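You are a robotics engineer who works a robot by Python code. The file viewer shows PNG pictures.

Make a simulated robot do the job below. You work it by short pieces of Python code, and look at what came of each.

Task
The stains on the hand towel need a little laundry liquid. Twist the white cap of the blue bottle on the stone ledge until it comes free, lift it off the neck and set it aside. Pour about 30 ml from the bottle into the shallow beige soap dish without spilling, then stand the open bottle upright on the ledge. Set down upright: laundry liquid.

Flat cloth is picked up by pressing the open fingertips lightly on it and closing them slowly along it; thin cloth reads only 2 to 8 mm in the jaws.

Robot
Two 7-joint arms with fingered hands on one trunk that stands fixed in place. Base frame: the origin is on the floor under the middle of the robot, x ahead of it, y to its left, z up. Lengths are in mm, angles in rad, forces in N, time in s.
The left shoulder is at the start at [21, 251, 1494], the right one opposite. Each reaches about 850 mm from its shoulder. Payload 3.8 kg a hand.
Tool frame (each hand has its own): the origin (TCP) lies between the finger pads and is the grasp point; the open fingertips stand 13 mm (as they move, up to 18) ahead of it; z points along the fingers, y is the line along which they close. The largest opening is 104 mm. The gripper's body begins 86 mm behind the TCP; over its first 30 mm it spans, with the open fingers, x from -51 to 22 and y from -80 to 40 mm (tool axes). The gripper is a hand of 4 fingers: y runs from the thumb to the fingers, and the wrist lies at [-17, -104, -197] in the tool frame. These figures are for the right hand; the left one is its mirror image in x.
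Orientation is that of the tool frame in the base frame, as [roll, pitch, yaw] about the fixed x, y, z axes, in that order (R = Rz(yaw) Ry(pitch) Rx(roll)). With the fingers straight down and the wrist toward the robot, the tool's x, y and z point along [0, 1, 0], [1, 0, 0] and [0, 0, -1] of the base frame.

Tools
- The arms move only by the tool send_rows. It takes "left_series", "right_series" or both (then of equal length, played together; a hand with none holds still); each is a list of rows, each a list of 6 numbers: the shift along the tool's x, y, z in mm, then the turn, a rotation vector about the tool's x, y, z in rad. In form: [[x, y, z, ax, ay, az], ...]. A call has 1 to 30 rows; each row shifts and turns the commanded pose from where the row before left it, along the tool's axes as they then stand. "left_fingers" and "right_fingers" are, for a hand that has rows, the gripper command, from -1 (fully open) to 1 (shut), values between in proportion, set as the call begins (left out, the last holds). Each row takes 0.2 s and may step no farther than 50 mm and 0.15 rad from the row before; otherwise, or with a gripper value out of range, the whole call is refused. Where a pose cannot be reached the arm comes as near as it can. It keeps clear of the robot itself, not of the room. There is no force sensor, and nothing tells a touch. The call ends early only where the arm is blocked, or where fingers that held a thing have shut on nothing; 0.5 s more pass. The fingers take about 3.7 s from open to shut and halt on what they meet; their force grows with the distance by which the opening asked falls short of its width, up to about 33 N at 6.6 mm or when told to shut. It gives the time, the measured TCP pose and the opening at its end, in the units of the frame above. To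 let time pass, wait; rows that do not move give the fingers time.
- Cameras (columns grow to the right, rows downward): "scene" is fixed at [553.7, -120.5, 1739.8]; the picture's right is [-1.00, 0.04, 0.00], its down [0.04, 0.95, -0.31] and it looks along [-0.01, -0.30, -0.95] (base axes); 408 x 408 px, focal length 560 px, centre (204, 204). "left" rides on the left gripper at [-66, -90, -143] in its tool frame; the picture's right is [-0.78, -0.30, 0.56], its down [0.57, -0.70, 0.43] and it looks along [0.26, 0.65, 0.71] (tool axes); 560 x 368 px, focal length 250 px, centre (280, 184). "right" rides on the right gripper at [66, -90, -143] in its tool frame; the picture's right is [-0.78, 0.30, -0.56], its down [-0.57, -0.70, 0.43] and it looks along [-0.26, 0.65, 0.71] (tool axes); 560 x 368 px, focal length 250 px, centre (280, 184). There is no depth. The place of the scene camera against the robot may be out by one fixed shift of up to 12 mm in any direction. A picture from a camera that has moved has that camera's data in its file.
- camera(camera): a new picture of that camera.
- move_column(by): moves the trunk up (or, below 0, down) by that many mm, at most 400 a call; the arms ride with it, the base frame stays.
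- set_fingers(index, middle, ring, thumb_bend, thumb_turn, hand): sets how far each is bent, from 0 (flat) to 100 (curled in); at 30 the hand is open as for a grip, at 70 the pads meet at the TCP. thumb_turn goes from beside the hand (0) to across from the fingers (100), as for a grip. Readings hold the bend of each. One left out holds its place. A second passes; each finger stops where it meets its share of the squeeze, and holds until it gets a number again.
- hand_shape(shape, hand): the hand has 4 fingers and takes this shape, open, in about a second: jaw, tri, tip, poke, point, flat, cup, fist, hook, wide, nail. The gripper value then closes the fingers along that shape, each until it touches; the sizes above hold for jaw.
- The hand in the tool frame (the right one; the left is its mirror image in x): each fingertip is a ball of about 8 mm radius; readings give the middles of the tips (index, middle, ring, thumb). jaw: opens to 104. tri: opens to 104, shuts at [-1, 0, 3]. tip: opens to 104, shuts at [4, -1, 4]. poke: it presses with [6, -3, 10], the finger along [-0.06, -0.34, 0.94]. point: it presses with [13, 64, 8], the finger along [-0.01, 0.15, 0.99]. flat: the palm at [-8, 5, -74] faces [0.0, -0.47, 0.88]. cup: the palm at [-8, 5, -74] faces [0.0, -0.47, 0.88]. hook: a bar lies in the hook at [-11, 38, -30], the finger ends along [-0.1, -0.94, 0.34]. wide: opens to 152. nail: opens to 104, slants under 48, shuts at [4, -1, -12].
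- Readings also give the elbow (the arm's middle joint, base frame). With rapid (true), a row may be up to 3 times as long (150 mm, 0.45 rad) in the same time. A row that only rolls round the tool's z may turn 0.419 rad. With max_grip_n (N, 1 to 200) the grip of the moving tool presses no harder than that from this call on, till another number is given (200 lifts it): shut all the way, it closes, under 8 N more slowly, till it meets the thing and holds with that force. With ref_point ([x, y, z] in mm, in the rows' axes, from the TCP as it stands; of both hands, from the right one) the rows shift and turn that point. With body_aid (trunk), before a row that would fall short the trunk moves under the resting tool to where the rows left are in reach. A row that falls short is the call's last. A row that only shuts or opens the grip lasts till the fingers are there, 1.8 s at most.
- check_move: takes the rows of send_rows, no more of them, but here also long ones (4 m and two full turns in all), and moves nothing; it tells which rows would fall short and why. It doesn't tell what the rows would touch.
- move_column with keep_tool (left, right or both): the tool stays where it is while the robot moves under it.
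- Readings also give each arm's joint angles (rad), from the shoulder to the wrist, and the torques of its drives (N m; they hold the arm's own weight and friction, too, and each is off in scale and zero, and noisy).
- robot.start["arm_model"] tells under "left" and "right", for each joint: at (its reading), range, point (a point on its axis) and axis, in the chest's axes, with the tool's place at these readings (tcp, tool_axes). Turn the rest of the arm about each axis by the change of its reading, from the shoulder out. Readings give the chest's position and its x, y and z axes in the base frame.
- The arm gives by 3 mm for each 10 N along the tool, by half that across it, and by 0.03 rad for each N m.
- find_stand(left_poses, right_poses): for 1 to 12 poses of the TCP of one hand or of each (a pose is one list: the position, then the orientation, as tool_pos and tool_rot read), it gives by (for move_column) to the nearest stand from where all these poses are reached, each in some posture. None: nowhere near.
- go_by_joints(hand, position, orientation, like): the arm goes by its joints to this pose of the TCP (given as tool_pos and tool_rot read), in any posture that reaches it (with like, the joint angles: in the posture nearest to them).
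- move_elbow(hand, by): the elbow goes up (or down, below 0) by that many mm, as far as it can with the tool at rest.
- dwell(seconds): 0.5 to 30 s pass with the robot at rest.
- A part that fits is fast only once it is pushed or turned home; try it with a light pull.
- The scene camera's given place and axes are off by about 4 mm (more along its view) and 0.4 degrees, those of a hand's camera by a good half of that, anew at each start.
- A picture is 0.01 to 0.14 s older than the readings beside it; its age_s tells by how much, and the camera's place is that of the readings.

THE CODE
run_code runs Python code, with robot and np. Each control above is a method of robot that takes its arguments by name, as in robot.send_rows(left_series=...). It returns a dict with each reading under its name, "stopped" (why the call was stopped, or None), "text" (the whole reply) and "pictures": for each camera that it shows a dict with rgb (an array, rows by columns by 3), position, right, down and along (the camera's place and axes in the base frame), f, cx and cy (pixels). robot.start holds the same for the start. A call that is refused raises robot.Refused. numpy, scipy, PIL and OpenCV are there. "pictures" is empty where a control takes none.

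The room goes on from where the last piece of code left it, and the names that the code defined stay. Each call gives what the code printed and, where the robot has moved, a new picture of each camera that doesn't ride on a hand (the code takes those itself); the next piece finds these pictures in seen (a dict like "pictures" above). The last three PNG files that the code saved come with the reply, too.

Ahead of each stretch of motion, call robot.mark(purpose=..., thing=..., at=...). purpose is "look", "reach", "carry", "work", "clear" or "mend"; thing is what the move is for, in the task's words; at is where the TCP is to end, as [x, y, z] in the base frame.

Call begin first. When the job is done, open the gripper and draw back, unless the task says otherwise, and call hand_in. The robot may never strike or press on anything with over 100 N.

Request:
begin()

```text
The code runs in /workdir/runs/start0.
t: 0.0
left_tool_pos: [298.3, -32.3, 1029.2]
left_tool_rot: [3.142, -0.001, 1.571]
left_grip_width: 103.9
left_shape: jaw
left_bend: [30.0, 30.0, 30.0, 30.0, 98.0]
left_fingertips: [[-12.4, 58.5, 2.8], [10.9, 59.9, 4.2], [34.8, 60.1, 0.6], [-0.7, -59.8, 1.2]]
left_joint angles: [0.183, 0.124, -1.189, 1.888, -0.384, -1.59, 1.152]
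left_joint torques: [5.75, -5.29, 1.78, 5.86, -0.69, 0.32, 0.08]
left_elbow: [88.4, 262.9, 1179.7]
right_tool_pos: [341.4, -372.9, 1019.3]
right_tool_rot: [-3.139, -0.001, 1.572]
right_grip_width: 103.8
right_shape: jaw
right_bend: [30.0, 30.0, 30.0, 30.0, 98.0]
right_fingertips: [[12.6, 58.6, 3.0], [-10.9, 60.0, 3.8], [-35.1, 59.3, 0.8], [-0.1, -59.7, 0.8]]
right_joint angles: [-0.4, 0.866, -0.131, 2.035, 0.363, -0.84, 0.592]
right_joint torques: [2.85, 6.9, 5.03, 5.27, -0.23, 1.0, 0.04]
right_elbow: [-35.1, -495.9, 1286.5]
trunk travel left (down, up): [-644.0, 112.0]
chest position: [2.7, -1.9, 1493.8]
chest axes: [[1.0, -0.0002, -0.0039], [0.0002, 1.0, 0.0013], [0.0039, -0.0013, 1.0]]
at 0 s; pictures: scene
```

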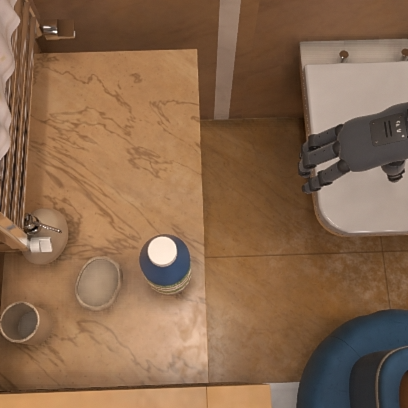

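```python
from PIL import Image
import json
s=robot.start
print({k:(v if k!='pictures' else list(v)) for k,v in s.items()})
def save(p,name,sc=2):
    im=Image.fromarray(p['rgb']); im=im.resize((im.width*sc,im.height*sc),Image.LANCZOS); im.save(name)
P={}
for c in ['scene','left','right']:
    r=robot.camera(camera=c); p=r['pictures'][c]; P[c]=p
    print(c,{k:v for k,v in p.items() if k!='rgb'})
    save(p,c+'.png',3 if c=='scene' else 2)
```

```text
{'stopped': None, 'text': 't: 0.0\nleft_tool_pos: [298.3, -32.3, 1029.2]\nleft_tool_rot: [3.142, -0.001, 1.571]\nleft_grip_width: 103.9\nleft_shape: jaw\nleft_bend: [30.0, 30.0, 30.0, 30.0, 98.0]\nleft_fingertips: [[-12.4, 58.5, 2.8], [10.9, 59.9, 4.2], [34.8, 60.1, 0.6], [-0.7, -59.8, 1.2]]\nleft_joint angles: [0.183, 0.124, -1.189, 1.888, -0.384, -1.59, 1.152]\nleft_joint torques: [5.75, -5.29, 1.78, 5.86, -0.69, 0.32, 0.08]\nleft_elbow: [88.4, 262.9, 1179.7]\nright_tool_pos: [341.4, -372.9, 1019.3]\nright_tool_rot: [-3.139, -0.001, 1.572]\nright_grip_width: 103.8\nright_shape: jaw\nright_bend: [30.0, 30.0, 30.0, 30.0, 98.0]\nright_fingertips: [[12.6, 58.6, 3.0], [-10.9, 60.0, 3.8], [-35.1, 59.3, 0.8], [-0.1, -59.7, 0.8]]\nright_joint angles: [-0.4, 0.866, -0.131, 2.035, 0.363, -0.84, 0.592]\nright_joint torques: [2.85, 6.9, 5.03, 5.27, -0.23, 1.0, 0.04]\nright_elbow: [-35.1, -495.9, 1286.5]\ntrunk travel left (down, up): [-644.0, 112.0]\nchest position: [2.7, -1.9, 1493.8]\nchest axes: [[1.0, -0.0002, -0.0039], [0.0002, 1.0, 0.0013], [0.0039, -0.0013, 1.0]]', 't': 0.0, 'left_tool_pos': [298.3, -32.3, 1029.2], 'left_tool_rot': [3.142, -0.001, 1.571], 'left_grip_width': 103.9, 'left_shape': 'jaw', 'left_bend': [30.0, 30.0, 30.0, 30.0, 98.0], 'left_fingertips': [[-12.4, 58.5, 2.8], [10.9, 59.9, 4.2], [34.8, 60.1, 0.6], [-0.7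, -59.8, 1.2]], 'left_joint angles': [0.183, 0.124, -1.189, 1.888, -0.384, -1.59, 1.152], 'left_joint torques': [5.75, -5.29, 1.78, 5.86, -0.69, 0.32, 0.08], 'left_elbow': [88.4, 262.9, 1179.7], 'right_tool_pos': [341.4, -372.9, 1019.3], 'right_tool_rot': [-3.139, -0.001, 1.572], 'right_grip_width': 103.8, 'right_shape': 'jaw', 'right_bend': [30.0, 30.0, 30.0, 30.0, 98.0], 'right_fingertips': [[12.6, 58.6, 3.0], [-10.9, 60.0, 3.8], [-35.1, 59.3, 0.8], [-0.1, -59.7, 0.8]], 'right_joint angles': [-0.4, 0.866, -0.131, 2.035, 0.363, -0.84, 0.592], 'right_joint torques': [2.85, 6.9, 5.03, 5.27, -0.23, 1.0, 0.04], 'right_elbow': [-35.1, -495.9, 1286.5], 'trunk travel left (down, up)': [-644.0, 112.0], 'chest position': [2.7, -1.9, 1493.8], 'chest axes': [[1.0, -0.0002, -0.0039], [0.0002, 1.0, 0.0013], [0.0039, -0.0013, 1.0]], 'pictures': ['scene', 'right', 'left'], 'arm_model': {'left': {'at': [0.18343, 0.12444, -1.18805, 1.88775, -0.38397, -1.58982, 1.15139], 'range': [[-1.15192, 2.96706], [-0.40143, 2.56563], [-2.56563, 2.56563], [0.03491, 2.51327], [-2.86234, 2.86234], [-2.00713, 2.00713], [-3.00197, 3.00197]], 'point': [[18.2, 183.5, 0.6], [18.2, 252.6, 0.5], [35.8, 264.4, -93.9], [88.4, 264.9, -315.3], [126.9, 173.0, -318.1], [190.0, -11.8, -264.9], [223.3, -11.9, -308.7]], 'axis': [[0.0, -1.0, 0.0013], [0.983, 0.0002, 0.1836], [-0.1821, -0.1228, 0.9756], [-0.9034, -0.3709, -0.2154], [-0.3122, 0.9129, -0.2628], [-0.7275, -0.4076, -0.5519], [-0.605, 0.0015, 0.7962]], 'slides': [False, False, False, False, False, False, False], 'tcp': [295.2, -29.0, -461.0], 'tool_axes': [[0.0006, 1.0, -0.0015], [1.0, -0.0005, 0.004], [0.004, -0.0015, -1.0]]}, 'right': {'at': [-0.39881, 0.86551, -0.13142, 2.03505, 0.36233, -0.8402, 0.59254], 'range': [[-1.15192, 2.96706], [-0.40143, 2.56563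], [-2.56563, 2.56563], [0.03491, 2.51327], [-2.86234, 2.86234], [-2.00713, 2.00713], [-3.00197, 3.00197]], 'point': [[18.2, -179.7, 1.0], [18.2, -248.7, 1.1], [-6.1, -322.5, -56.6], [-36.8, -492.0, -205.3], [53.4, -471.3, -242.5], [234.5, -387.0, -274.6], [267.8, -387.1, -318.4]], 'axis': [[0.0, -1.0, 0.0013], [-0.922, 0.0005, 0.3873], [-0.2511, -0.7622, -0.5967], [0.4132, -0.6418, 0.646], [0.8951, 0.4167, -0.1585], [0.4457, -0.8283, 0.3395], [0.6049, -0.0008, -0.7963]], 'slides': [False, False, False, False, False, False, False], 'tcp': [339.7, -370.5, -470.8], 'tool_axes': [[-0.0012, 1.0, -0.002], [1.0, 0.0012, 0.0039], [0.0039, -0.002, -1.0]]}}}
scene {'position': array([ 553.7, -120.5, 1739.8]), 'right': array([-0.9991,  0.0423,  0.    ]), 'down': array([ 0.0403,  0.9514, -0.3053]), 'along': array([-0.0129, -0.305 , -0.9523]), 'f': 560.5, 'cx': 204.0, 'cy': 204.0, 'age_s': 0.104}
left {'position': array([ 208.1,  -98.2, 1173.1]), 'right': array([-0.2987, -0.7752, -0.5566]), 'down': array([-0.7008,  0.5741, -0.4234]), 'along': array([ 0.6477,  0.2637, -0.7147]), 'f': 249.5, 'cx': 280.0, 'cy': 184.0, 'age_s': 0.114}
right {'position': array([ 251.5, -305.1, 1161.2]), 'right': array([ 0.2976, -0.7757,  0.5565]), 'down': array([-0.7016, -0.573 , -0.4235]), 'along': array([ 0.6475, -0.2644, -0.7147]), 'f': 249.5, 'cx': 280.0, 'cy': 184.0, 'age_s': 0.104}
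at 0 s; pictures: scene.png, left.png, right.png
```

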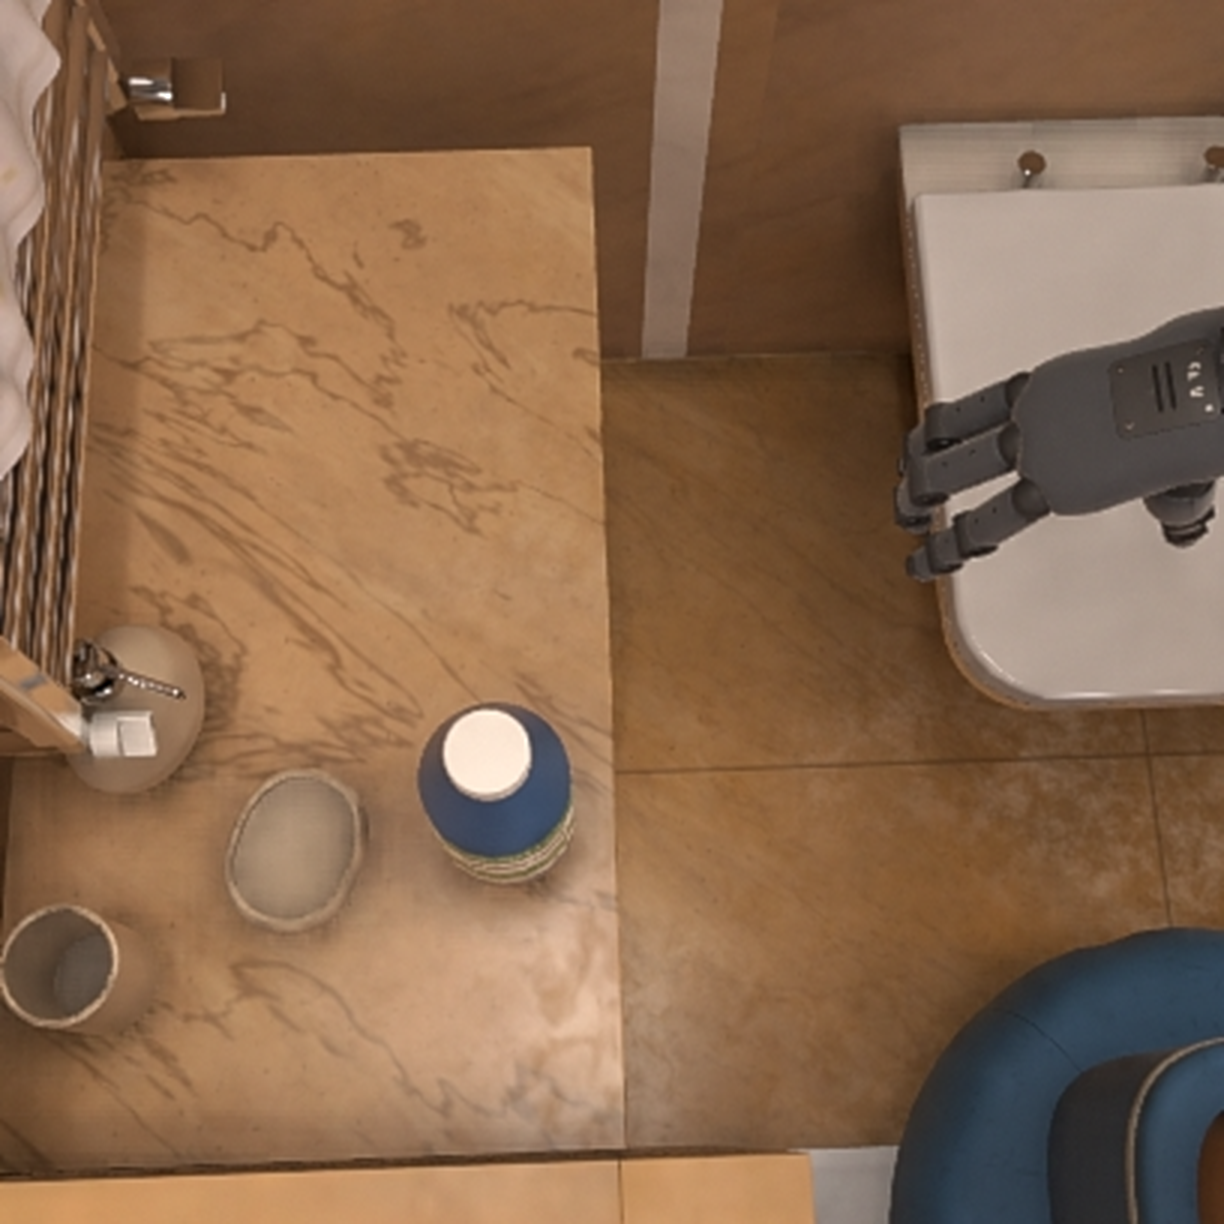

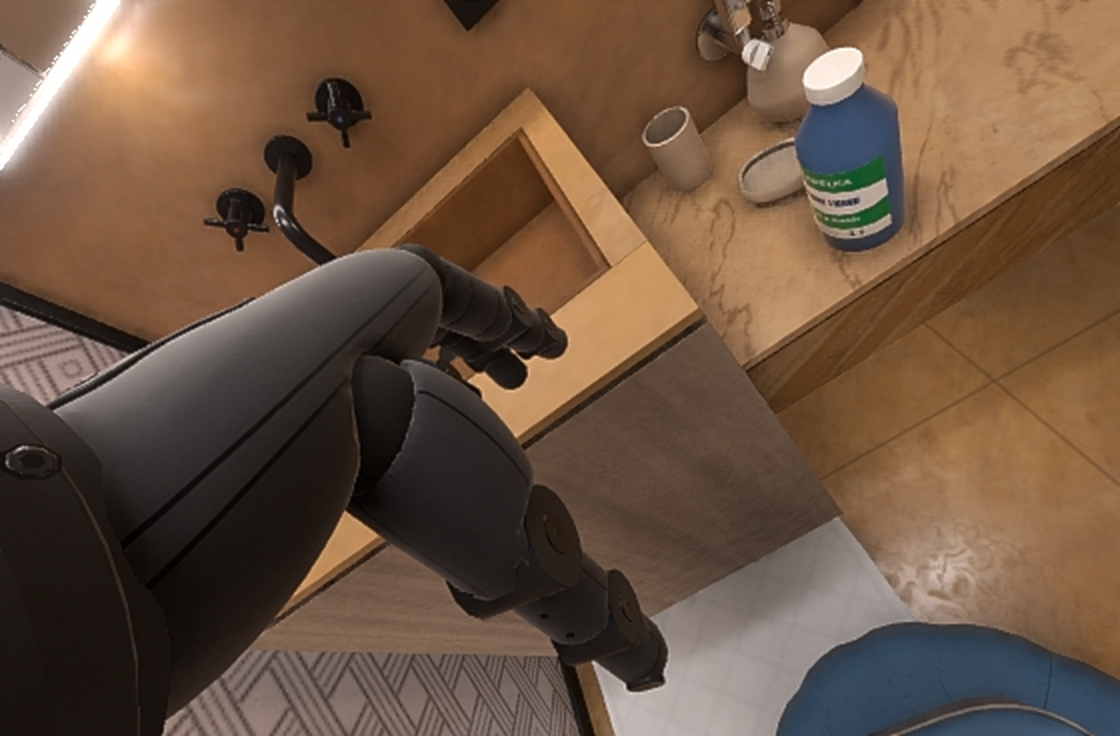

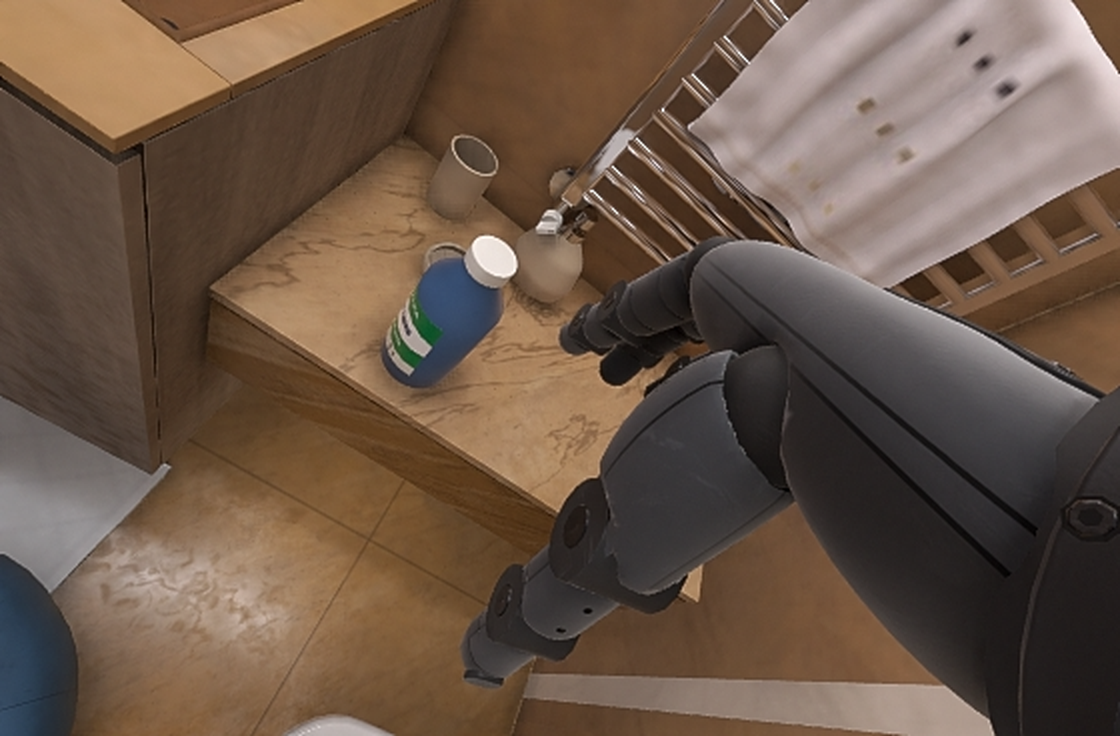

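```python
from PIL import ImageDraw
def avgcam(c,n=4):
    ps=[robot.camera(camera=c)['pictures'][c] for _ in range(n)]
    p=dict(ps[-1]); p['rgb']=np.mean([q['rgb'].astype(float) for q in ps],0).round().astype(np.uint8); return p
def crop(p,box,name,sc=8,grid=10,marks=None):
    x0,y0,x1,y1=box
    im=Image.fromarray(p['rgb']).crop(box).resize(((x1-x0)*sc,(y1-y0)*sc),Image.BICUBIC)
    d=ImageDraw.Draw(im)
    if grid:
        for x in range((x0//grid+1)*grid,x1,grid):
            d.line([((x-x0)*sc,0),((x-x0)*sc,8)],fill=(0,255,0)); d.text(((x-x0)*sc+2,8),str(x),fill=(0,255,0))
        for y in range((y0//grid+1)*grid,y1,grid):
            d.line([(0,(y-y0)*sc),(8,(y-y0)*sc)],fill=(0,255,0)); d.text((10,(y-y0)*sc-4),str(y),fill=(0,255,0))
        for x in range((x0//grid+1)*grid,x1,grid):
            for y in range((y0//grid+1)*grid,y1,grid):
                d.point([((x-x0)*sc,(y-y0)*sc),((x-x0)*sc+1,(y-y0)*sc),((x-x0)*sc,(y-y0)*sc+1),((x-x0)*sc+1,(y-y0)*sc+1)],fill=(0,255,0))
    if marks is not None:
        for m in marks:
            u,v=(m[0]-x0)*sc,(m[1]-y0)*sc
            d.ellipse([u-1.2,v-1.2,u+1.2,v+1.2],fill=(255,0,0))
    im.save(name)
def ray(p,u,v):
    d=p['along']+p['right']*(u-p['cx'])/p['f']+p['down']*(v-p['cy'])/p['f']
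    return np.array(p['position'],float),d/np.linalg.norm(d)
def proj(p,X):
    X=np.atleast_2d(X)-p['position']
    z=X@p['along']
    return np.stack([p['cx']+p['f']*(X@p['right'])/z,p['cy']+p['f']*(X@p['down'])/z],-1)
def tri(obs):
    A=np.zeros((3,3));b=np.zeros(3)
    for p,u,v in obs:
        o,d=ray(p,u,v);M=np.eye(3)-np.outer(d,d);A+=M;b+=M@o
    X=np.linalg.solve(A,b)
    return X,[np.round(proj(p,X)[0]-[u,v],1) for p,u,v in obs]
def onz(p,u,v,z):
    o,d=ray(p,u,v); return o+d*(z-o[2])/d[2]
P0=P
crop(P['scene'],(0,190,220,400),'a.png',5)
crop(P['left'],(300,0,480,200),'b.png',6)
crop(P['right'],(170,50,320,220),'c.png',7)
```

```text
at 0 s; pictures: a.png, b.png, c.png
```

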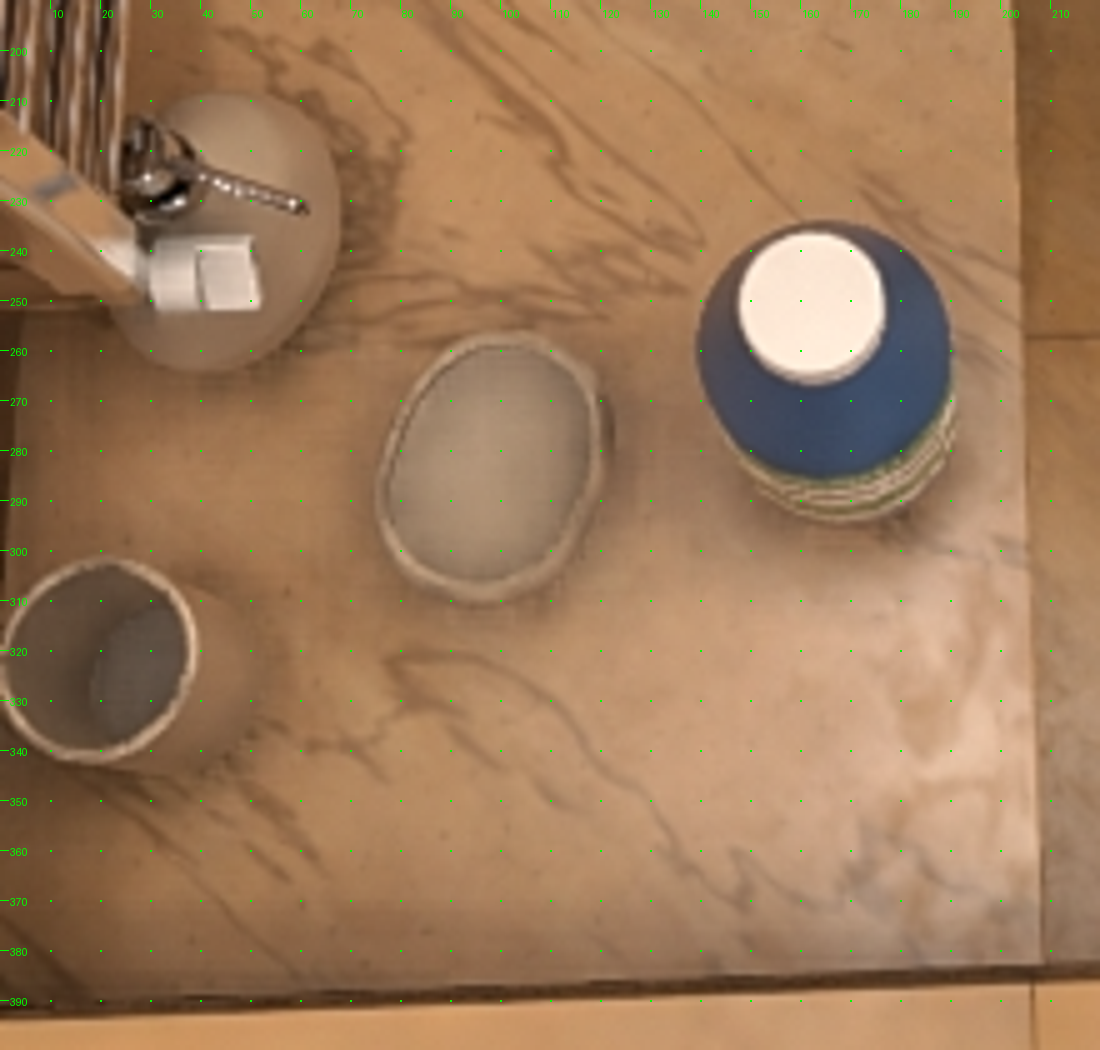

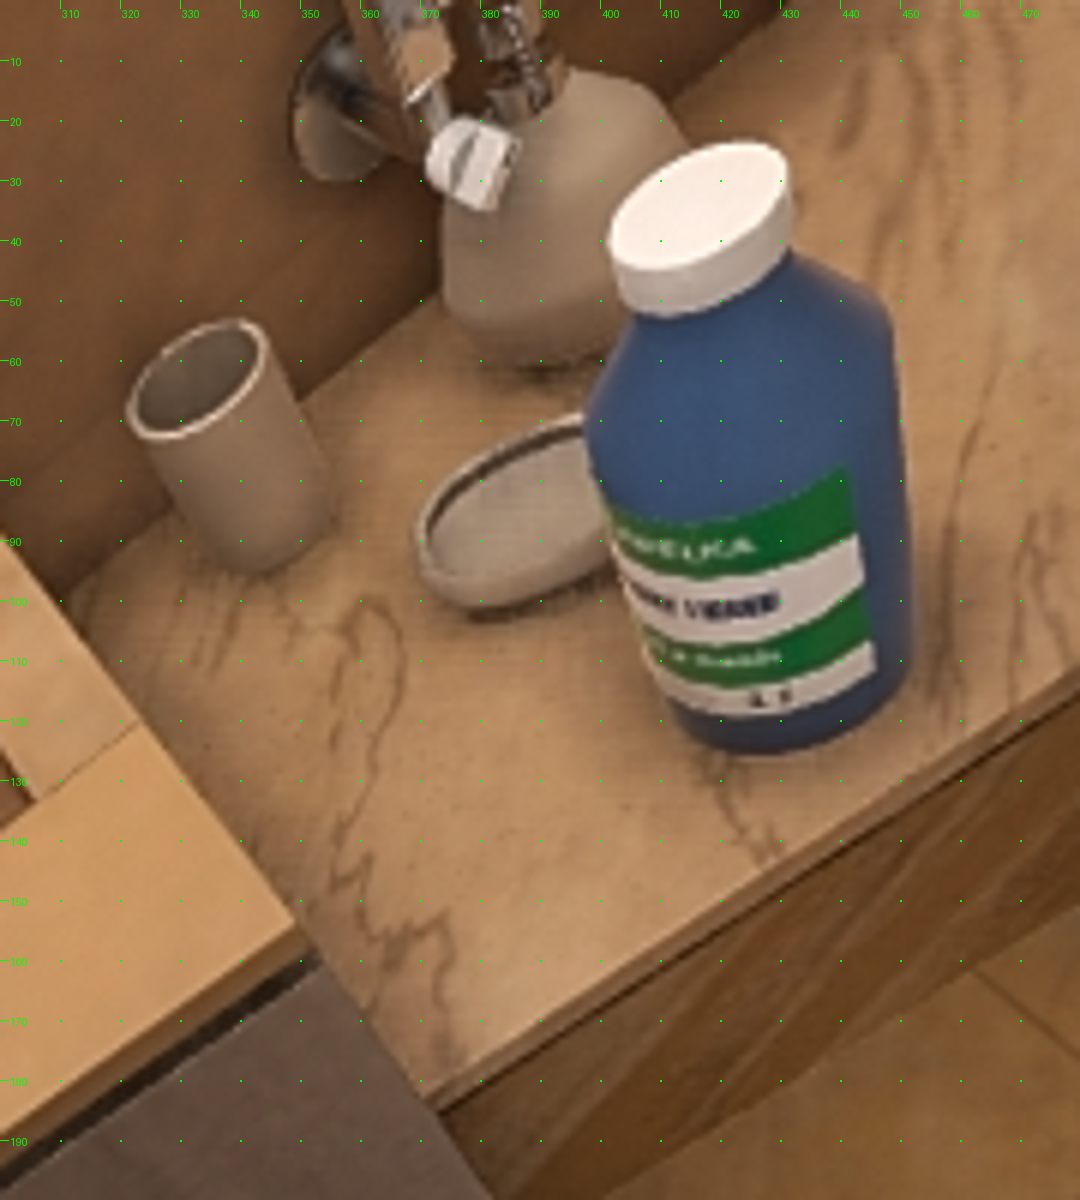

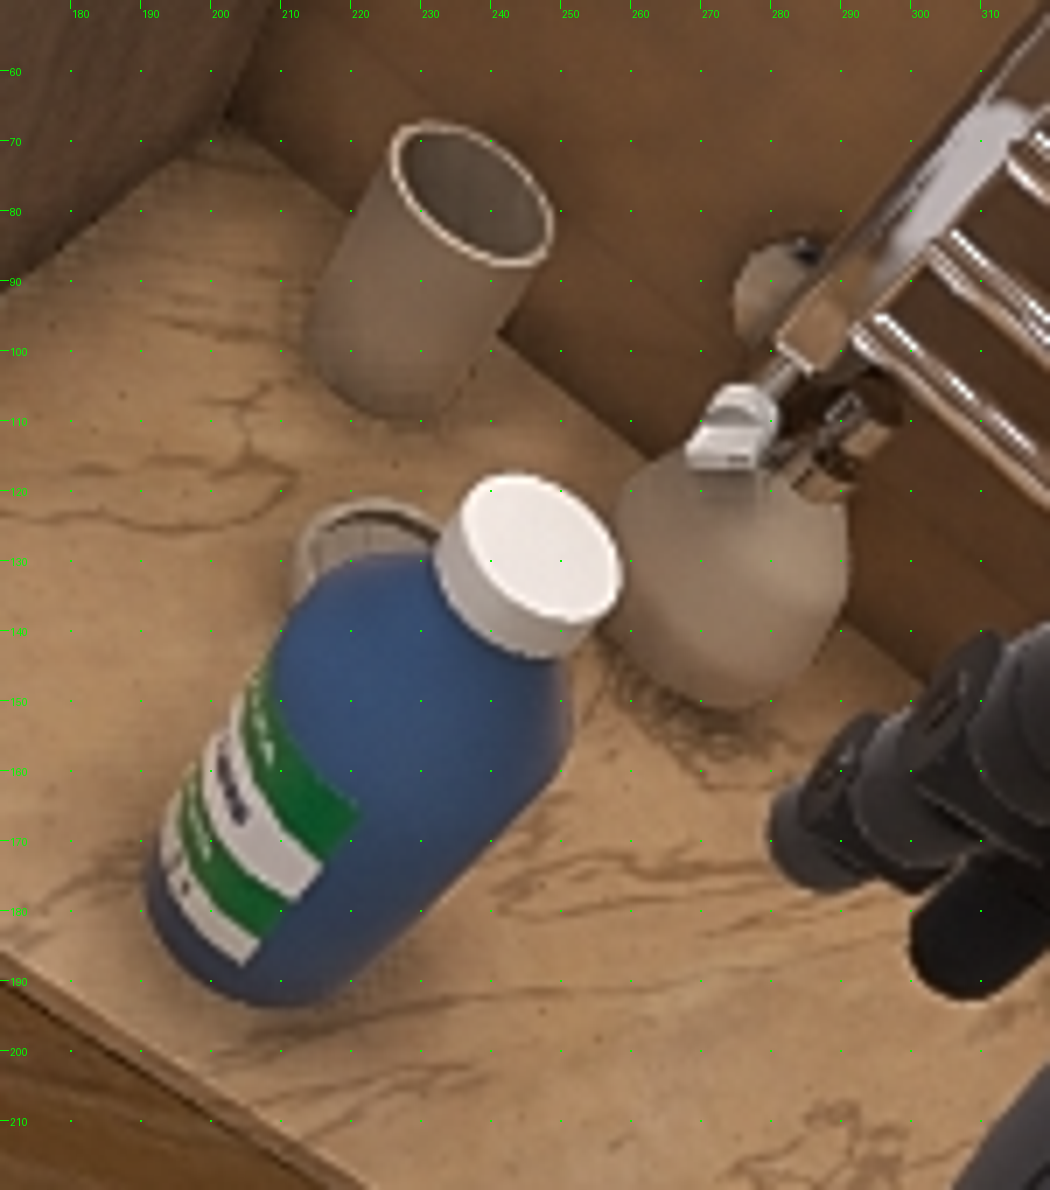

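```python
np.set_printoptions(precision=3,suppress=True,linewidth=160)
S,L,Rr=P['scene'],P['left'],P['right']
F={
'cap':[(S,162.3,250.3),(L,416.4,34.2),(Rr,247.2,128.2)],
'cup':[(S,19.5,322),(L,332.8,63.2),(Rr,237.3,77.6)],
'lab_tr':[(L,441.3,77.5),(Rr,221.2,165)],
'lab_br':[(L,445.6,112),(Rr,204.3,187.8)],
'vein':[(S,77.5,322.5),(L,362,99.5),(Rr,212,118)],
'valve':[(S,45.5,245),(L,381.5,28),(Rr,273.5,113.5)],
'vanity corner':[(S,269.8,385.2),(L,348.7,153),(Rr,57,70)],
'vanity seam':[(S,206.3,386.5),(L,323,120),(Rr,115.5,43)],
'ledge cornerL':[(S,208.3,382.5),(Rr,105,144)],
'ledge cornerR':[(S,197.3,49),(Rr,350,300)],
}
for k,o in F.items():
    print(k,*tri(o))
    if len(o)==3: print('   hands only',*tri(o[1:]))
crop(P['right'],(0,0,240,240),'a.png',5)
crop(P['scene'],(0,0,220,220),'b.png',5)
```

```text
cap [ 613.696 -326.224  832.581] [array([0.1, 4.3]), array([ 0.8, -1.8]), array([2. , 1.8])]
   hands only [ 609.001 -321.245  835.864] [array([-0.4, -0.5]), array([-0.3,  0.5])]
cup [ 877.995 -230.997  720.388] [array([0.3, 4.8]), array([ 0.7, -1.5]), array([1.3, 1.3])]
   hands only [ 874.748 -226.663  721.792] [array([-0.3, -0.4]), array([-0.2,  0.4])]
lab_tr [ 563.317 -324.215  755.349] [array([-0.9, -0.9]), array([-0.6,  1. ])]
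lab_br [ 567.509 -327.157  644.51 ] [array([-0.4, -0.3]), array([-0.2,  0.4])]
vein [ 797.504 -238.798  611.928] [array([0.6, 3.8]), array([ 0.1, -1.2]), array([1.4, 1.5])]
   hands only [ 788.959 -234.626  619.164] [array([-0.5, -0.5]), array([-0.4,  0.6])]
valve [ 834.143 -367.222  736.469] [array([-0.1,  4.2]), array([ 0.6, -1.5]), array([1.2, 1.3])]
   hands only [ 828.58  -361.939  739.662] [array([-0.3, -0.5]), array([-0.3,  0.4])]
vanity corner [ 454.497 -108.915  867.112] [array([1.6, 3.7]), array([ 1.1, -1.7]), array([3.1, 1.8])]
   hands only [ 453.491 -106.054  867.272] [array([-0.2, -0.2]), array([-0.2,  0.4])]
vanity seam [ 548.441 -109.391  866.656] [array([1.6, 4.9]), array([ 1.3, -1.8]), array([2.9, 1.9])]
   hands only [ 547.477 -105.665  866.596] [array([-0.2, -0.2]), array([-0.1,  0.2])]
ledge cornerL [ 541.932 -117.012  621.392] [array([2. , 2.8]), array([3.7, 0.5])]
ledge cornerR [ 540.639 -848.479  619.627] [array([-1. ,  2.3]), array([1.6, 1.4])]
at 0 s; pictures: a.png, b.png
```

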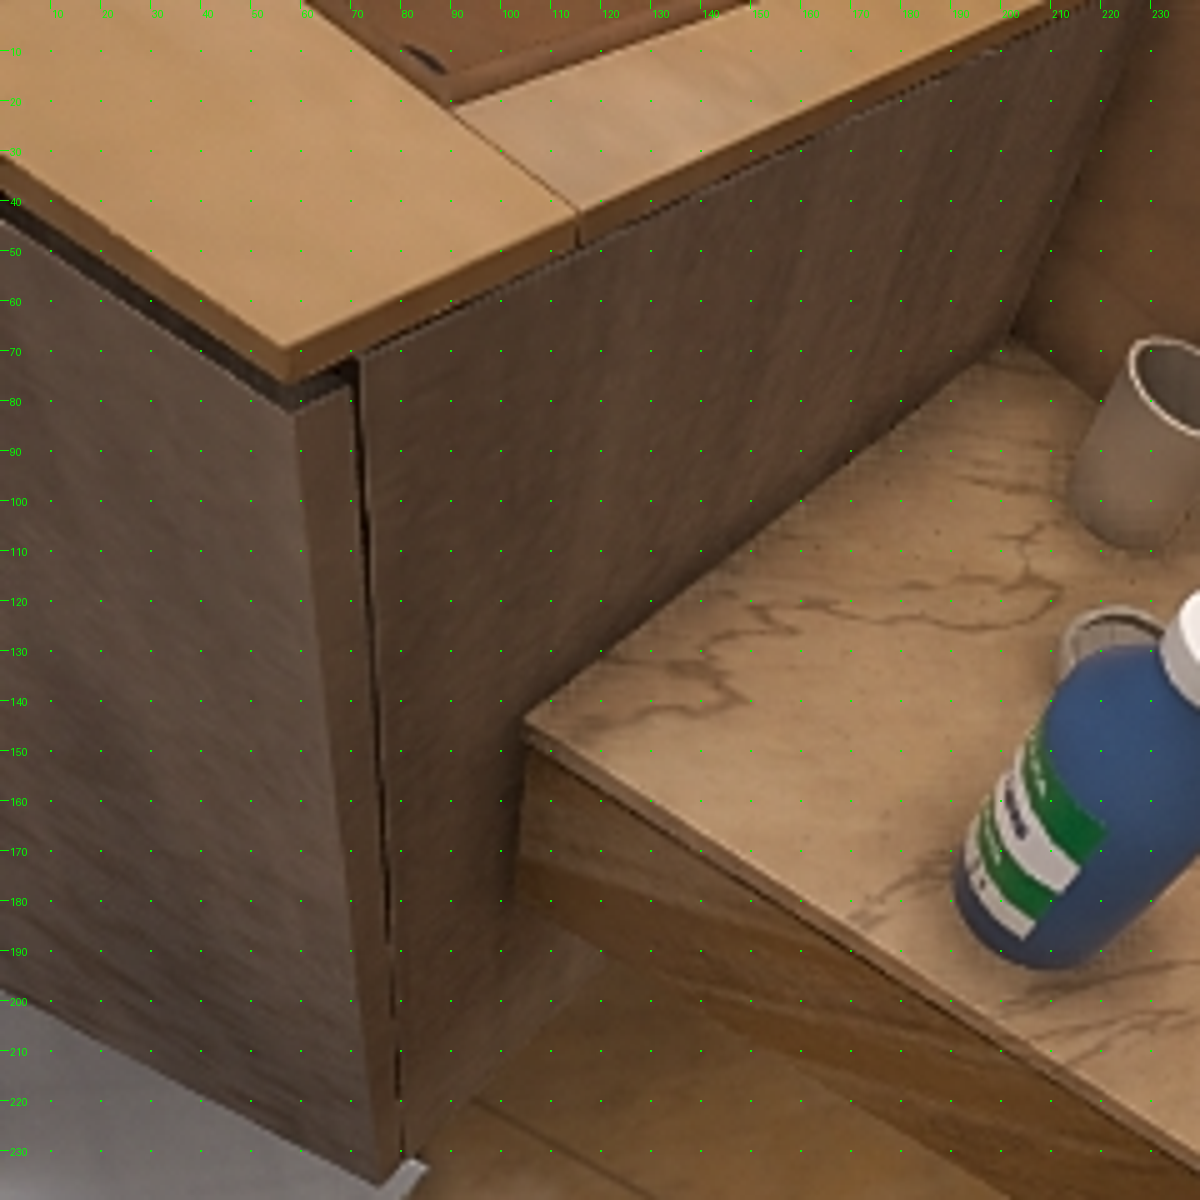

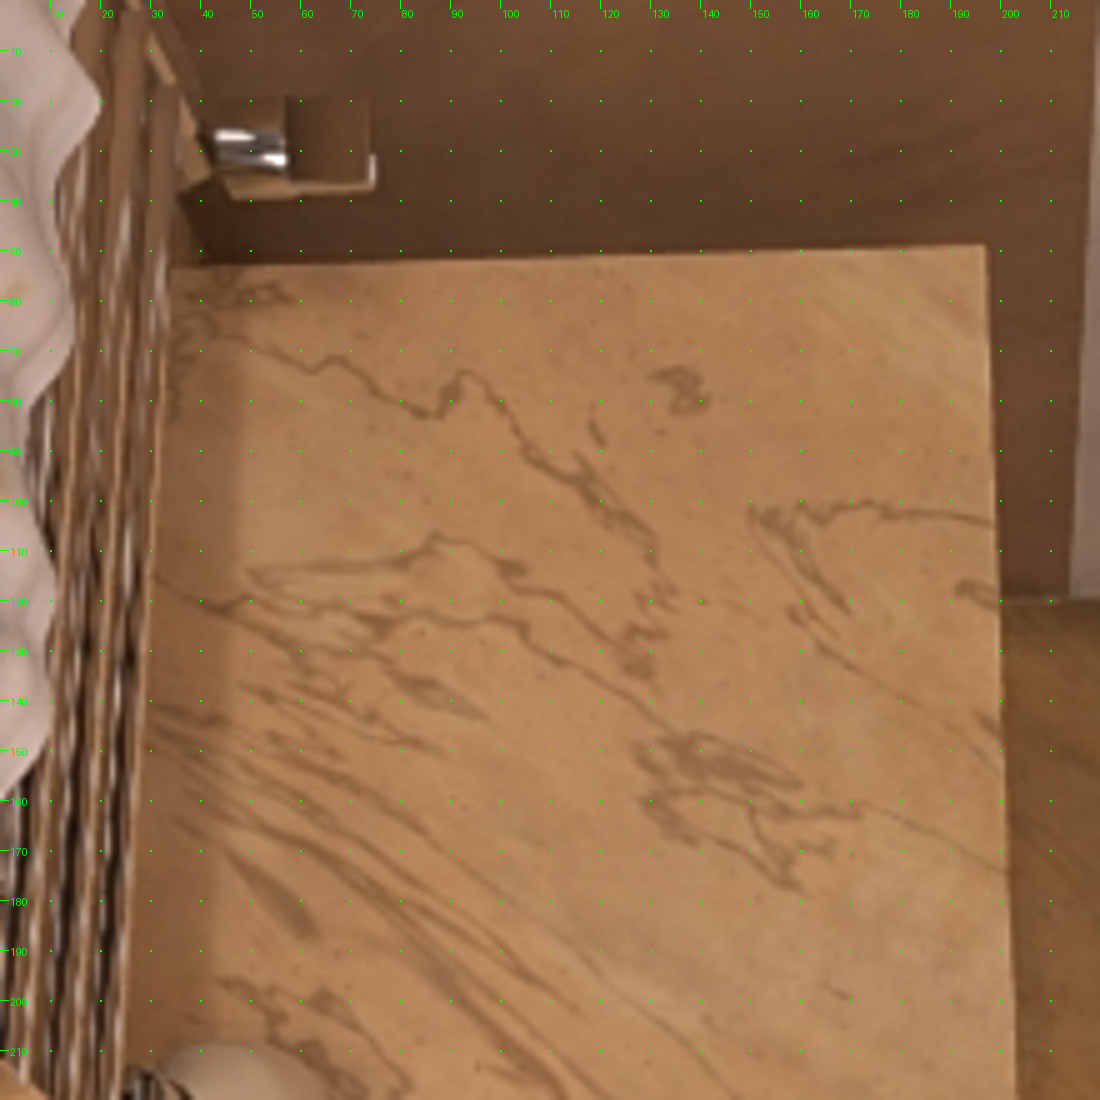

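```python
from scipy.spatial.transform import Rotation as Ro
def rpy(R): return Ro.from_matrix(R).as_euler('xyz')
def Rm(e): return Ro.from_euler('xyz',e).as_matrix()
def Rdown(a):  # fingers down, tool y (thumb->fingers) heading a (deg)
    a=np.radians(a); y=np.array([np.cos(a),np.sin(a),0]); z=np.array([0,0,-1.]); return np.stack([np.cross(y,z),y,z],1)
def Rside(a): # right hand, x up, approach heading a
    a=np.radians(a); z=np.array([np.cos(a),np.sin(a),0]); x=np.array([0,0,1.]); return np.stack([x,np.cross(z,x),z],1)
def pose(p,R): return [float(v) for v in list(p)+list(rpy(R))]
import warnings; warnings.filterwarnings('ignore')
for a in [-120,-90,-60,-45,-30,0,30]:
    r=robot.find_stand(left_poses=[pose([609,-321,828],Rdown(a))]); print('L cap',a,r['text'])
for a in [0,20,40,60,80]:
    r=robot.find_stand(right_poses=[pose([609,-321,720],Rside(a))]); print('R body',a,r['text'])
for p in [[590,-220,632],[590,-320,632],[500,-50,880]]:
    r=robot.find_stand(left_poses=[pose(p,Rdown(-30))]); print('L put',p,r['text'])
print(r.keys())
```

```text
L cap -120 by: None
L cap -90 by: None
L cap -60 by: None
L cap -45 by: None
L cap -30 by: None
L cap 0 by: None
L cap 30 by: None
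R body 0 by: -400.0
R body 20 by: -400.0
R body 40 by: -500.0
R body 60 by: -500.0
R body 80 by: -600.0
L put [590, -220, 632] by: -600.0
L put [590, -320, 632] by: None
L put [500, -50, 880] by: -200.0
dict_keys(['stopped', 'text', 'by', 'pictures'])
at 0 s; pictures: scene
```

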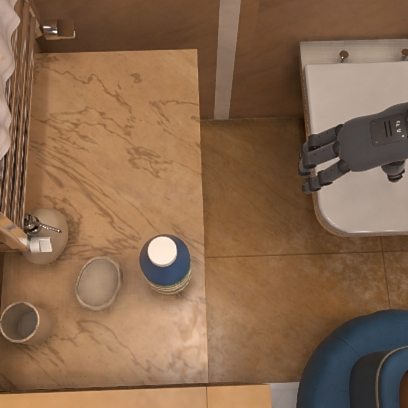

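```python
import cv2
S=avgcam('scene',6);L=avgcam('left',6);Rr=avgcam('right',6)
S0,L0,R0=S,L,Rr
def ortho(p,z,x0,x1,y0,y1,res=1.0):
    # image: columns = -y direction, rows = -x direction (as seen from the robot)
    ys=np.arange(y1,y0,-res); xs=np.arange(x1,x0,-res)
    Y,X=np.meshgrid(ys,xs)
    uv=proj(p,np.stack([X.ravel(),Y.ravel(),np.full(X.size,z)],1)).reshape(X.shape+(2,)).astype(np.float32)-0.5
    return cv2.remap(p['rgb'],uv[...,0],uv[...,1],cv2.INTER_CUBIC)
ims=[ortho(p,620,500,960,-860,-90) for p in (S,L,Rr)]
Image.fromarray(np.vstack(ims)).save('a.png')
st=robot.start
RR=Rm(st['right_tool_rot']); tips=np.array(st['right_tool_pos'])+np.array(st['right_fingertips'])@RR.T
print(proj(S,tips),proj(Rr,tips))
crop(S,(280,90,408,210),'b.png',8,marks=proj(S,tips))
crop(Rr,(210,110,400,368),'c.png',5,marks=proj(Rr,tips))
```

```text
[[309.206 194.213]
 [306.369 178.311]
 [305.508 161.169]
 [394.712 181.287]] [[287.255 171.012]
 [307.438 185.858]
 [329.316 200.262]
 [248.474 323.833]]
at 0 s; pictures: a.png, b.png, c.png
```

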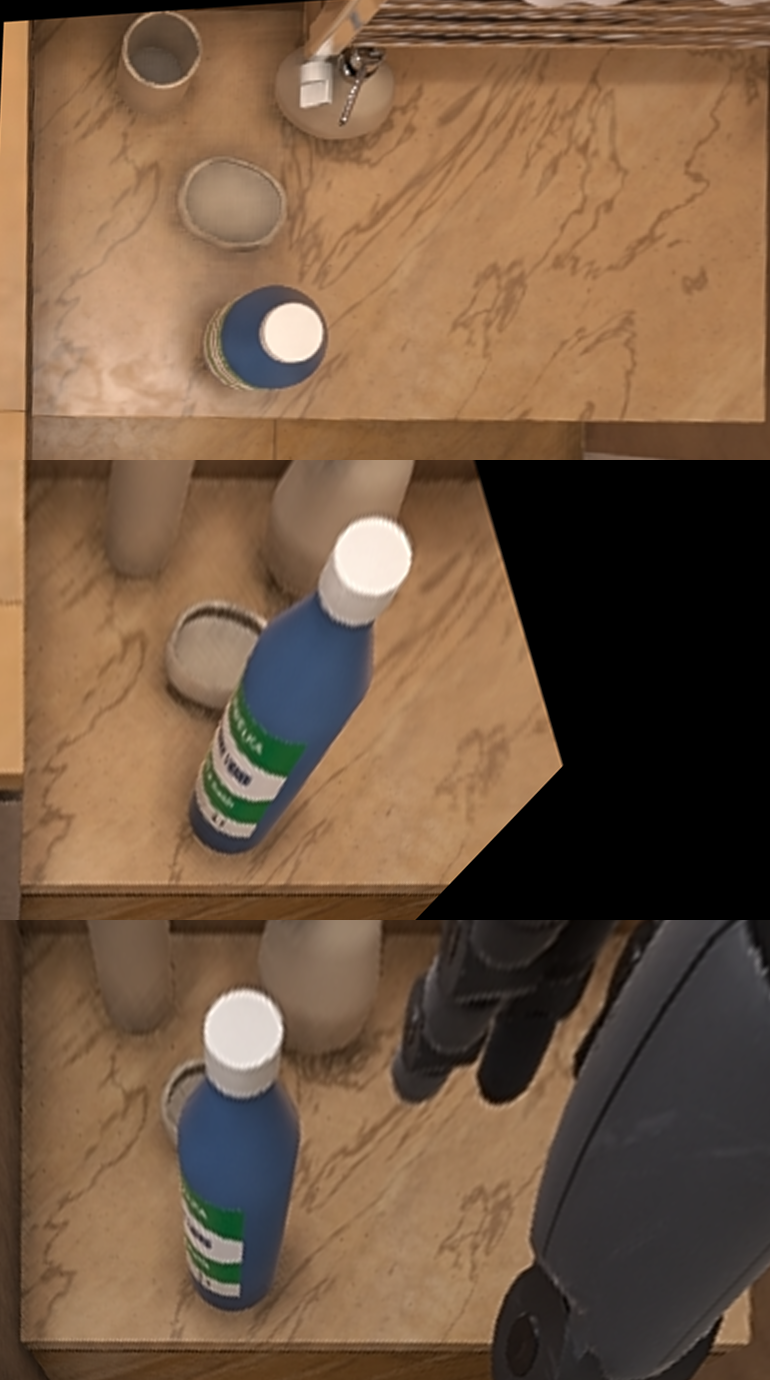

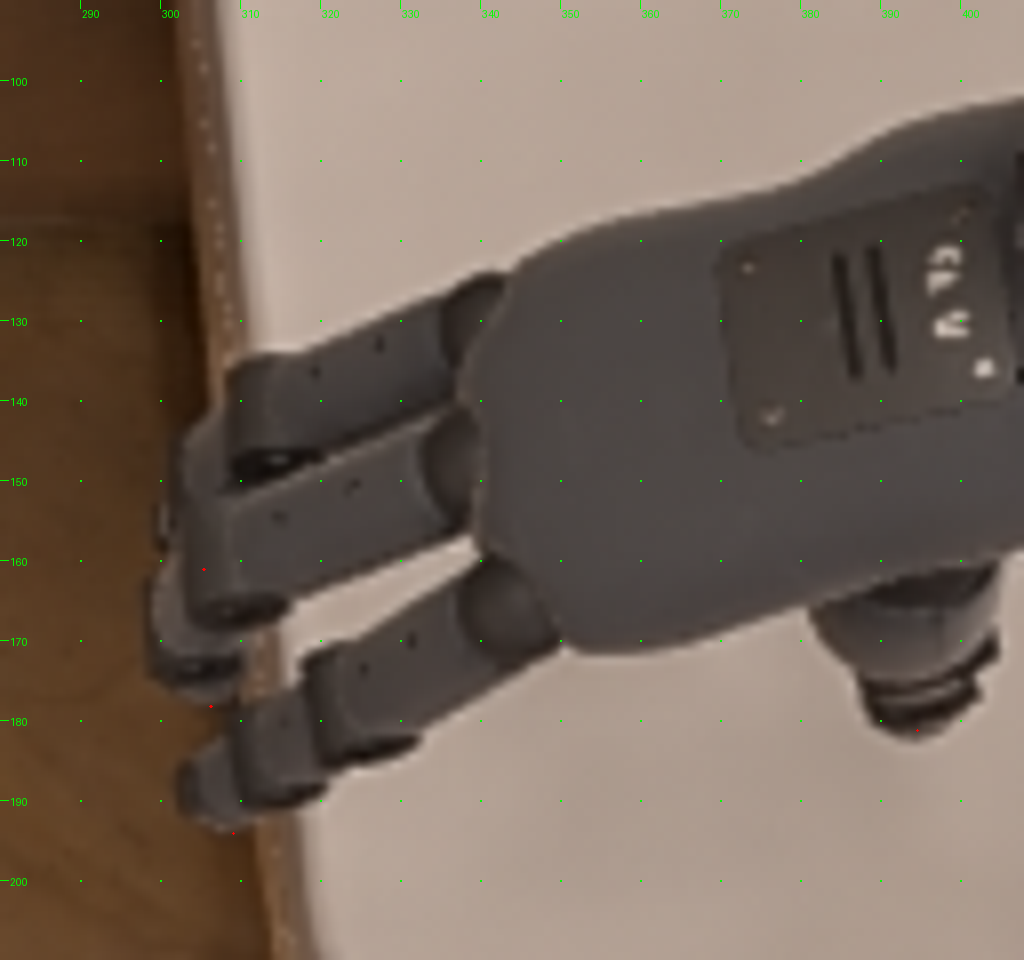

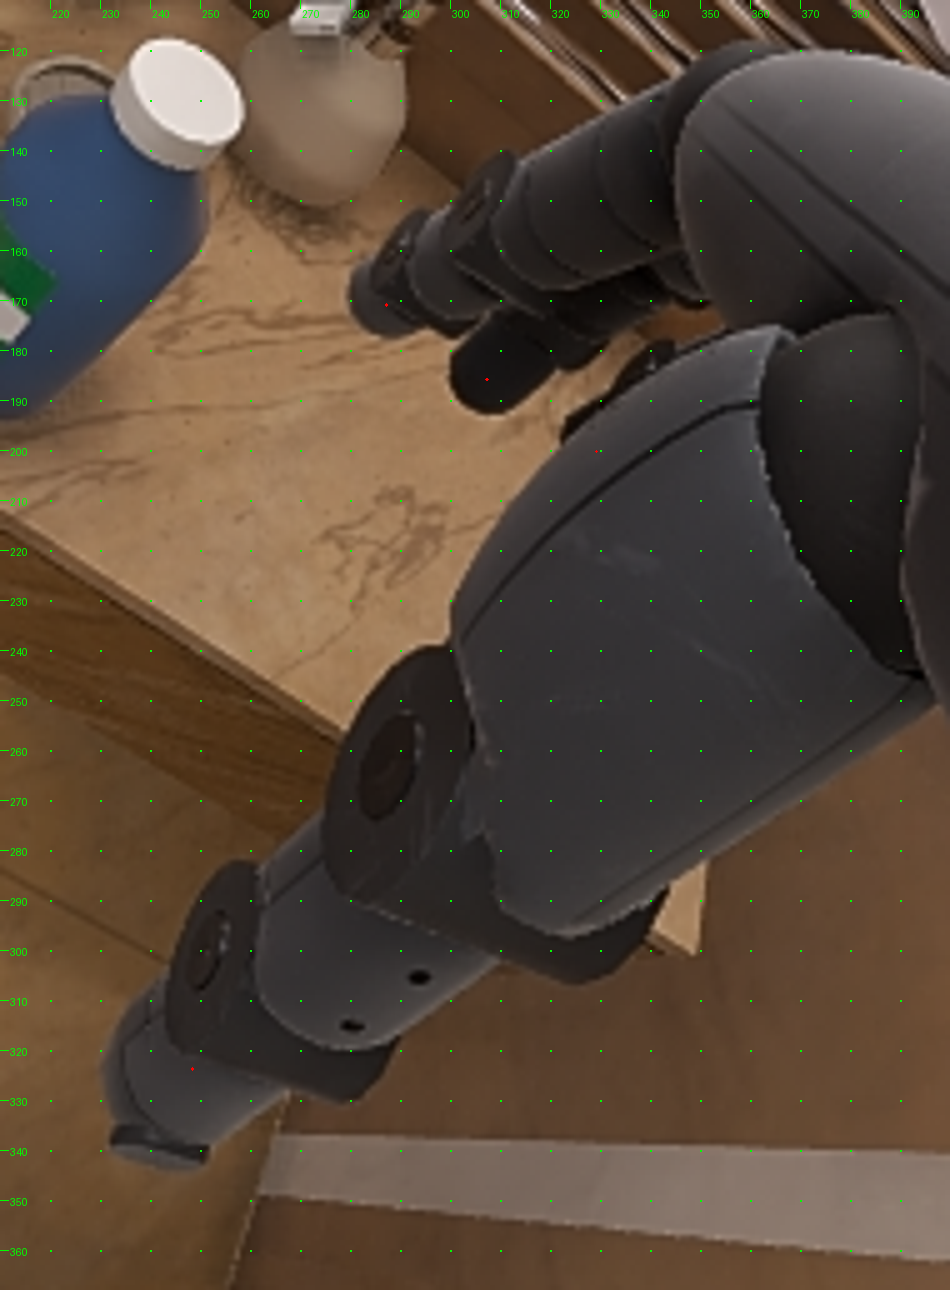

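```python
from scipy.optimize import least_squares
S0['name']='scene';L0['name']='left';R0['name']='right'
CAL={'scene':np.zeros(6),'left':np.zeros(6),'right':np.zeros(6)}
def cor(p,c=None):
    c=CAL[p['name']] if c is None else c
    A=np.stack([p['right'],p['down'],p['along']],1)
    B=A@Ro.from_rotvec(c[3:]).as_matrix()
    q=dict(p); q['position']=p['position']+A@c[:3]; q['right'],q['down'],q['along']=B.T
    return q
def hp(im):
    g=im.astype(np.float32).mean(2); g=np.log(g+5)
    return cv2.GaussianBlur(g,(0,0),1.5)-cv2.GaussianBlur(g,(0,0),8)
def match(pa,pb,pts,z=620,w=28,s=22):
    box=(500,960,-860,-90)
    A=hp(ortho(cor(pa),z,*box));B=hp(ortho(cor(pb),z,*box)); out=[]
    for x,y in pts:
        r,c=int(960-x),int(-90-y)
        T=A[r-w:r+w+1,c-w:c+w+1]; W=B[r-w-s:r+w+s+1,c-w-s:c+w+s+1]
        if W.shape!=(2*(w+s)+1,)*2: continue
        m=cv2.matchTemplate(W,T,cv2.TM_CCOEFF_NORMED); i,j=np.unravel_index(m.argmax(),m.shape)
        if not(0<i<2*s and 0<j<2*s): continue
        di=0.5*(m[i-1,j]-m[i+1,j])/(m[i-1,j]-2*m[i,j]+m[i+1,j]); dj=0.5*(m[i,j-1]-m[i,j+1])/(m[i,j-1]-2*m[i,j]+m[i,j+1])
        xb,yb=x-(i+di-s),y-(j+dj-s)
        out.append(((x,y),float(m.max()),proj(cor(pa),[x,y,z])[0],proj(cor(pb),[xb,yb,z])[0],(round(float(xb-x),1),round(float(yb-y),1))))
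    return out
pts=[(775,-225),(730,-195),(640,-160),(610,-165),(660,-590),(635,-560),(720,-450),(670,-460),(800,-160),(740,-560),(800,-520)]
ML=match(S0,L0,pts);MR=match(S0,R0,pts)
for m in ML: print('L',m[0],round(m[1],2),m[4])
for m in MR: print('R',m[0],round(m[1],2),m[4])
```

```text
L (775, -225) 0.95 (-8.1, 14.3)
L (730, -195) 0.91 (-7.9, 14.0)
L (640, -160) 0.81 (-7.7, 12.8)
L (610, -165) 0.56 (-7.6, 13.3)
L (660, -590) 0.95 (-5.1, 17.1)
L (635, -560) 0.95 (-5.1, 16.6)
L (720, -450) 0.27 (-2.0, 13.0)
L (670, -460) 0.59 (-5.2, 12.8)
L (800, -160) 0.4 (11.5, -7.6)
L (740, -560) 0.93 (-6.0, 17.2)
L (800, -520) 0.88 (-8.0, 18.1)
R (775, -225) 0.97 (-3.9, 11.9)
R (730, -195) 0.91 (-3.9, 12.0)
R (640, -160) 0.86 (-3.8, 11.5)
R (610, -165) 0.61 (-4.0, 11.8)
R (660, -590) 0.98 (-2.6, 13.4)
R (635, -560) 0.98 (-2.8, 13.2)
R (720, -450) 0.98 (-2.7, 12.5)
R (670, -460) 0.98 (-3.3, 12.6)
R (800, -160) 0.83 (-4.1, 11.8)
R (740, -560) 0.95 (-2.8, 13.3)
at 0 s; pictures: none, as the robot has not moved
```

```python
tracks=[] # (obs list, kind)
d={}
for M,p in ((ML,L0),(MR,R0)):
    for m in M:
        if m[1]>0.8:
            d.setdefault(m[0],[(S0,*m[2])]).append((p,*m[3]))
for k,o in d.items(): tracks.append((o,'ledge',0.25))
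tracks+= [([(S0,162.3,250.3),(L0,416.4,34.2),(R0,247.2,128.2)],'free',0.5),
([(S0,19.5,322),(L0,332.8,63.2),(R0,237.3,77.6)],'free',0.5),
([(S0,269.8,385.2),(L0,348.7,153),(R0,57,70)],'free',0.6),
([(S0,206.3,386.5),(L0,323,120),(R0,115.3,42.5)],'free',0.6),
([(S0,197.2,48.8),(R0,349.3,301)],'ledge',0.7)]
known=[(S0,tips[0],(307.8,188.2),1.2),(R0,tips[0],(287.5,169.8),1.2),(R0,tips[1],(307.8,184.8),1.2)]
SIG={'scene':[7,7,9,.007,.007,.007],'left':[2.3,2.3,3,.004,.004,.004],'right':[2.3,2.3,3,.004,.004,.004]}
def BA():
    X0=np.array([tri([(cor(p),u,v) for p,u,v in o])[0] for o,_,_ in tracks])
    names=list(CAL)
    def f(x):
        C={n:x[6*i:6*i+6] for i,n in enumerate(names)}; z=x[18]; X=x[19:].reshape(-1,3); r=[]
        for n in names: r+=list(C[n]/SIG[n])
        for (o,k,s),Xi in zip(tracks,X):
            for p,u,v in o: r+=list((proj(cor(p,C[p['name']]),Xi)[0]-[u,v])/s)
            if k=='ledge': r.append((Xi[2]-z)/0.1)
        for p,Xk,uv,s in known: r+=list((proj(cor(p,C[p['name']]),Xk)[0]-uv)/s)
        return np.array(r)
    x0=np.concatenate([*[CAL[n] for n in names],[620],X0.ravel()])
    so=least_squares(f,x0,x_scale='jac')
    for i,n in enumerate(names): CAL[n]=so.x[6*i:6*i+6]
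    cov=np.linalg.inv(so.jac.T@so.jac); sd=np.sqrt(np.diag(cov))
    print('cost',so.cost,len(so.fun),'ledge z',so.x[18],sd[18]); print(CAL)
    return so.x[18],so.x[19:].reshape(-1,3),sd[19:].reshape(-1,3)
ZL,X,sd=BA(); print(np.hstack([X,sd])[-5:])
```

```text
cost 5.409487559089309 115 ledge z 616.5341879214309 5.040887791956454
{'scene': array([ 2.135,  3.738,  0.844, -0.007,  0.   , -0.005]), 'left': array([-0.377,  0.71 ,  0.649,  0.003,  0.001,  0.   ]), 'right': array([ 0.269,  0.694,  1.005, -0.001, -0.002, -0.001])}
[[ 610.689 -322.588  834.033    2.718    1.308    2.904]
 [ 874.586 -227.411  721.483    5.256    1.823    4.456]
 [ 453.641 -106.195  866.229    1.833    1.705    2.583]
 [ 546.874 -106.536  866.927    2.348    1.754    2.644]
 [ 538.04  -841.512  616.534    3.224    5.692    5.042]]
at 0 s; pictures: none, as the robot has not moved
```

```python
def ring(c,r,n=60,R=np.eye(3),h=0):
    t=np.linspace(0,2*np.pi,n,endpoint=False)
    return np.array(c)+np.stack([r*np.cos(t),r*np.sin(t),np.full(n,h)],1)@R.T
B0=np.array([610.7,-322.6,ZL])
prof=[(0,41),(3,43.5),(166,43.5),(197.5,23.6),(217.5,23.6)]
def bmarks(p,B=None,R=np.eye(3),prof=prof): return proj(cor(p),np.vstack([ring(B0 if B is None else B,r,R=R,h=h) for h,r in prof]))
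crop(S0,(60,220,200,320),'a.png',8,marks=bmarks(S0))
crop(L0,(355,10,470,135),'b.png',9,marks=bmarks(L0))
crop(R0,(180,105,280,205),'c.png',10,marks=bmarks(R0))
```

```text
at 0 s; pictures: a.png, b.png, c.png
```

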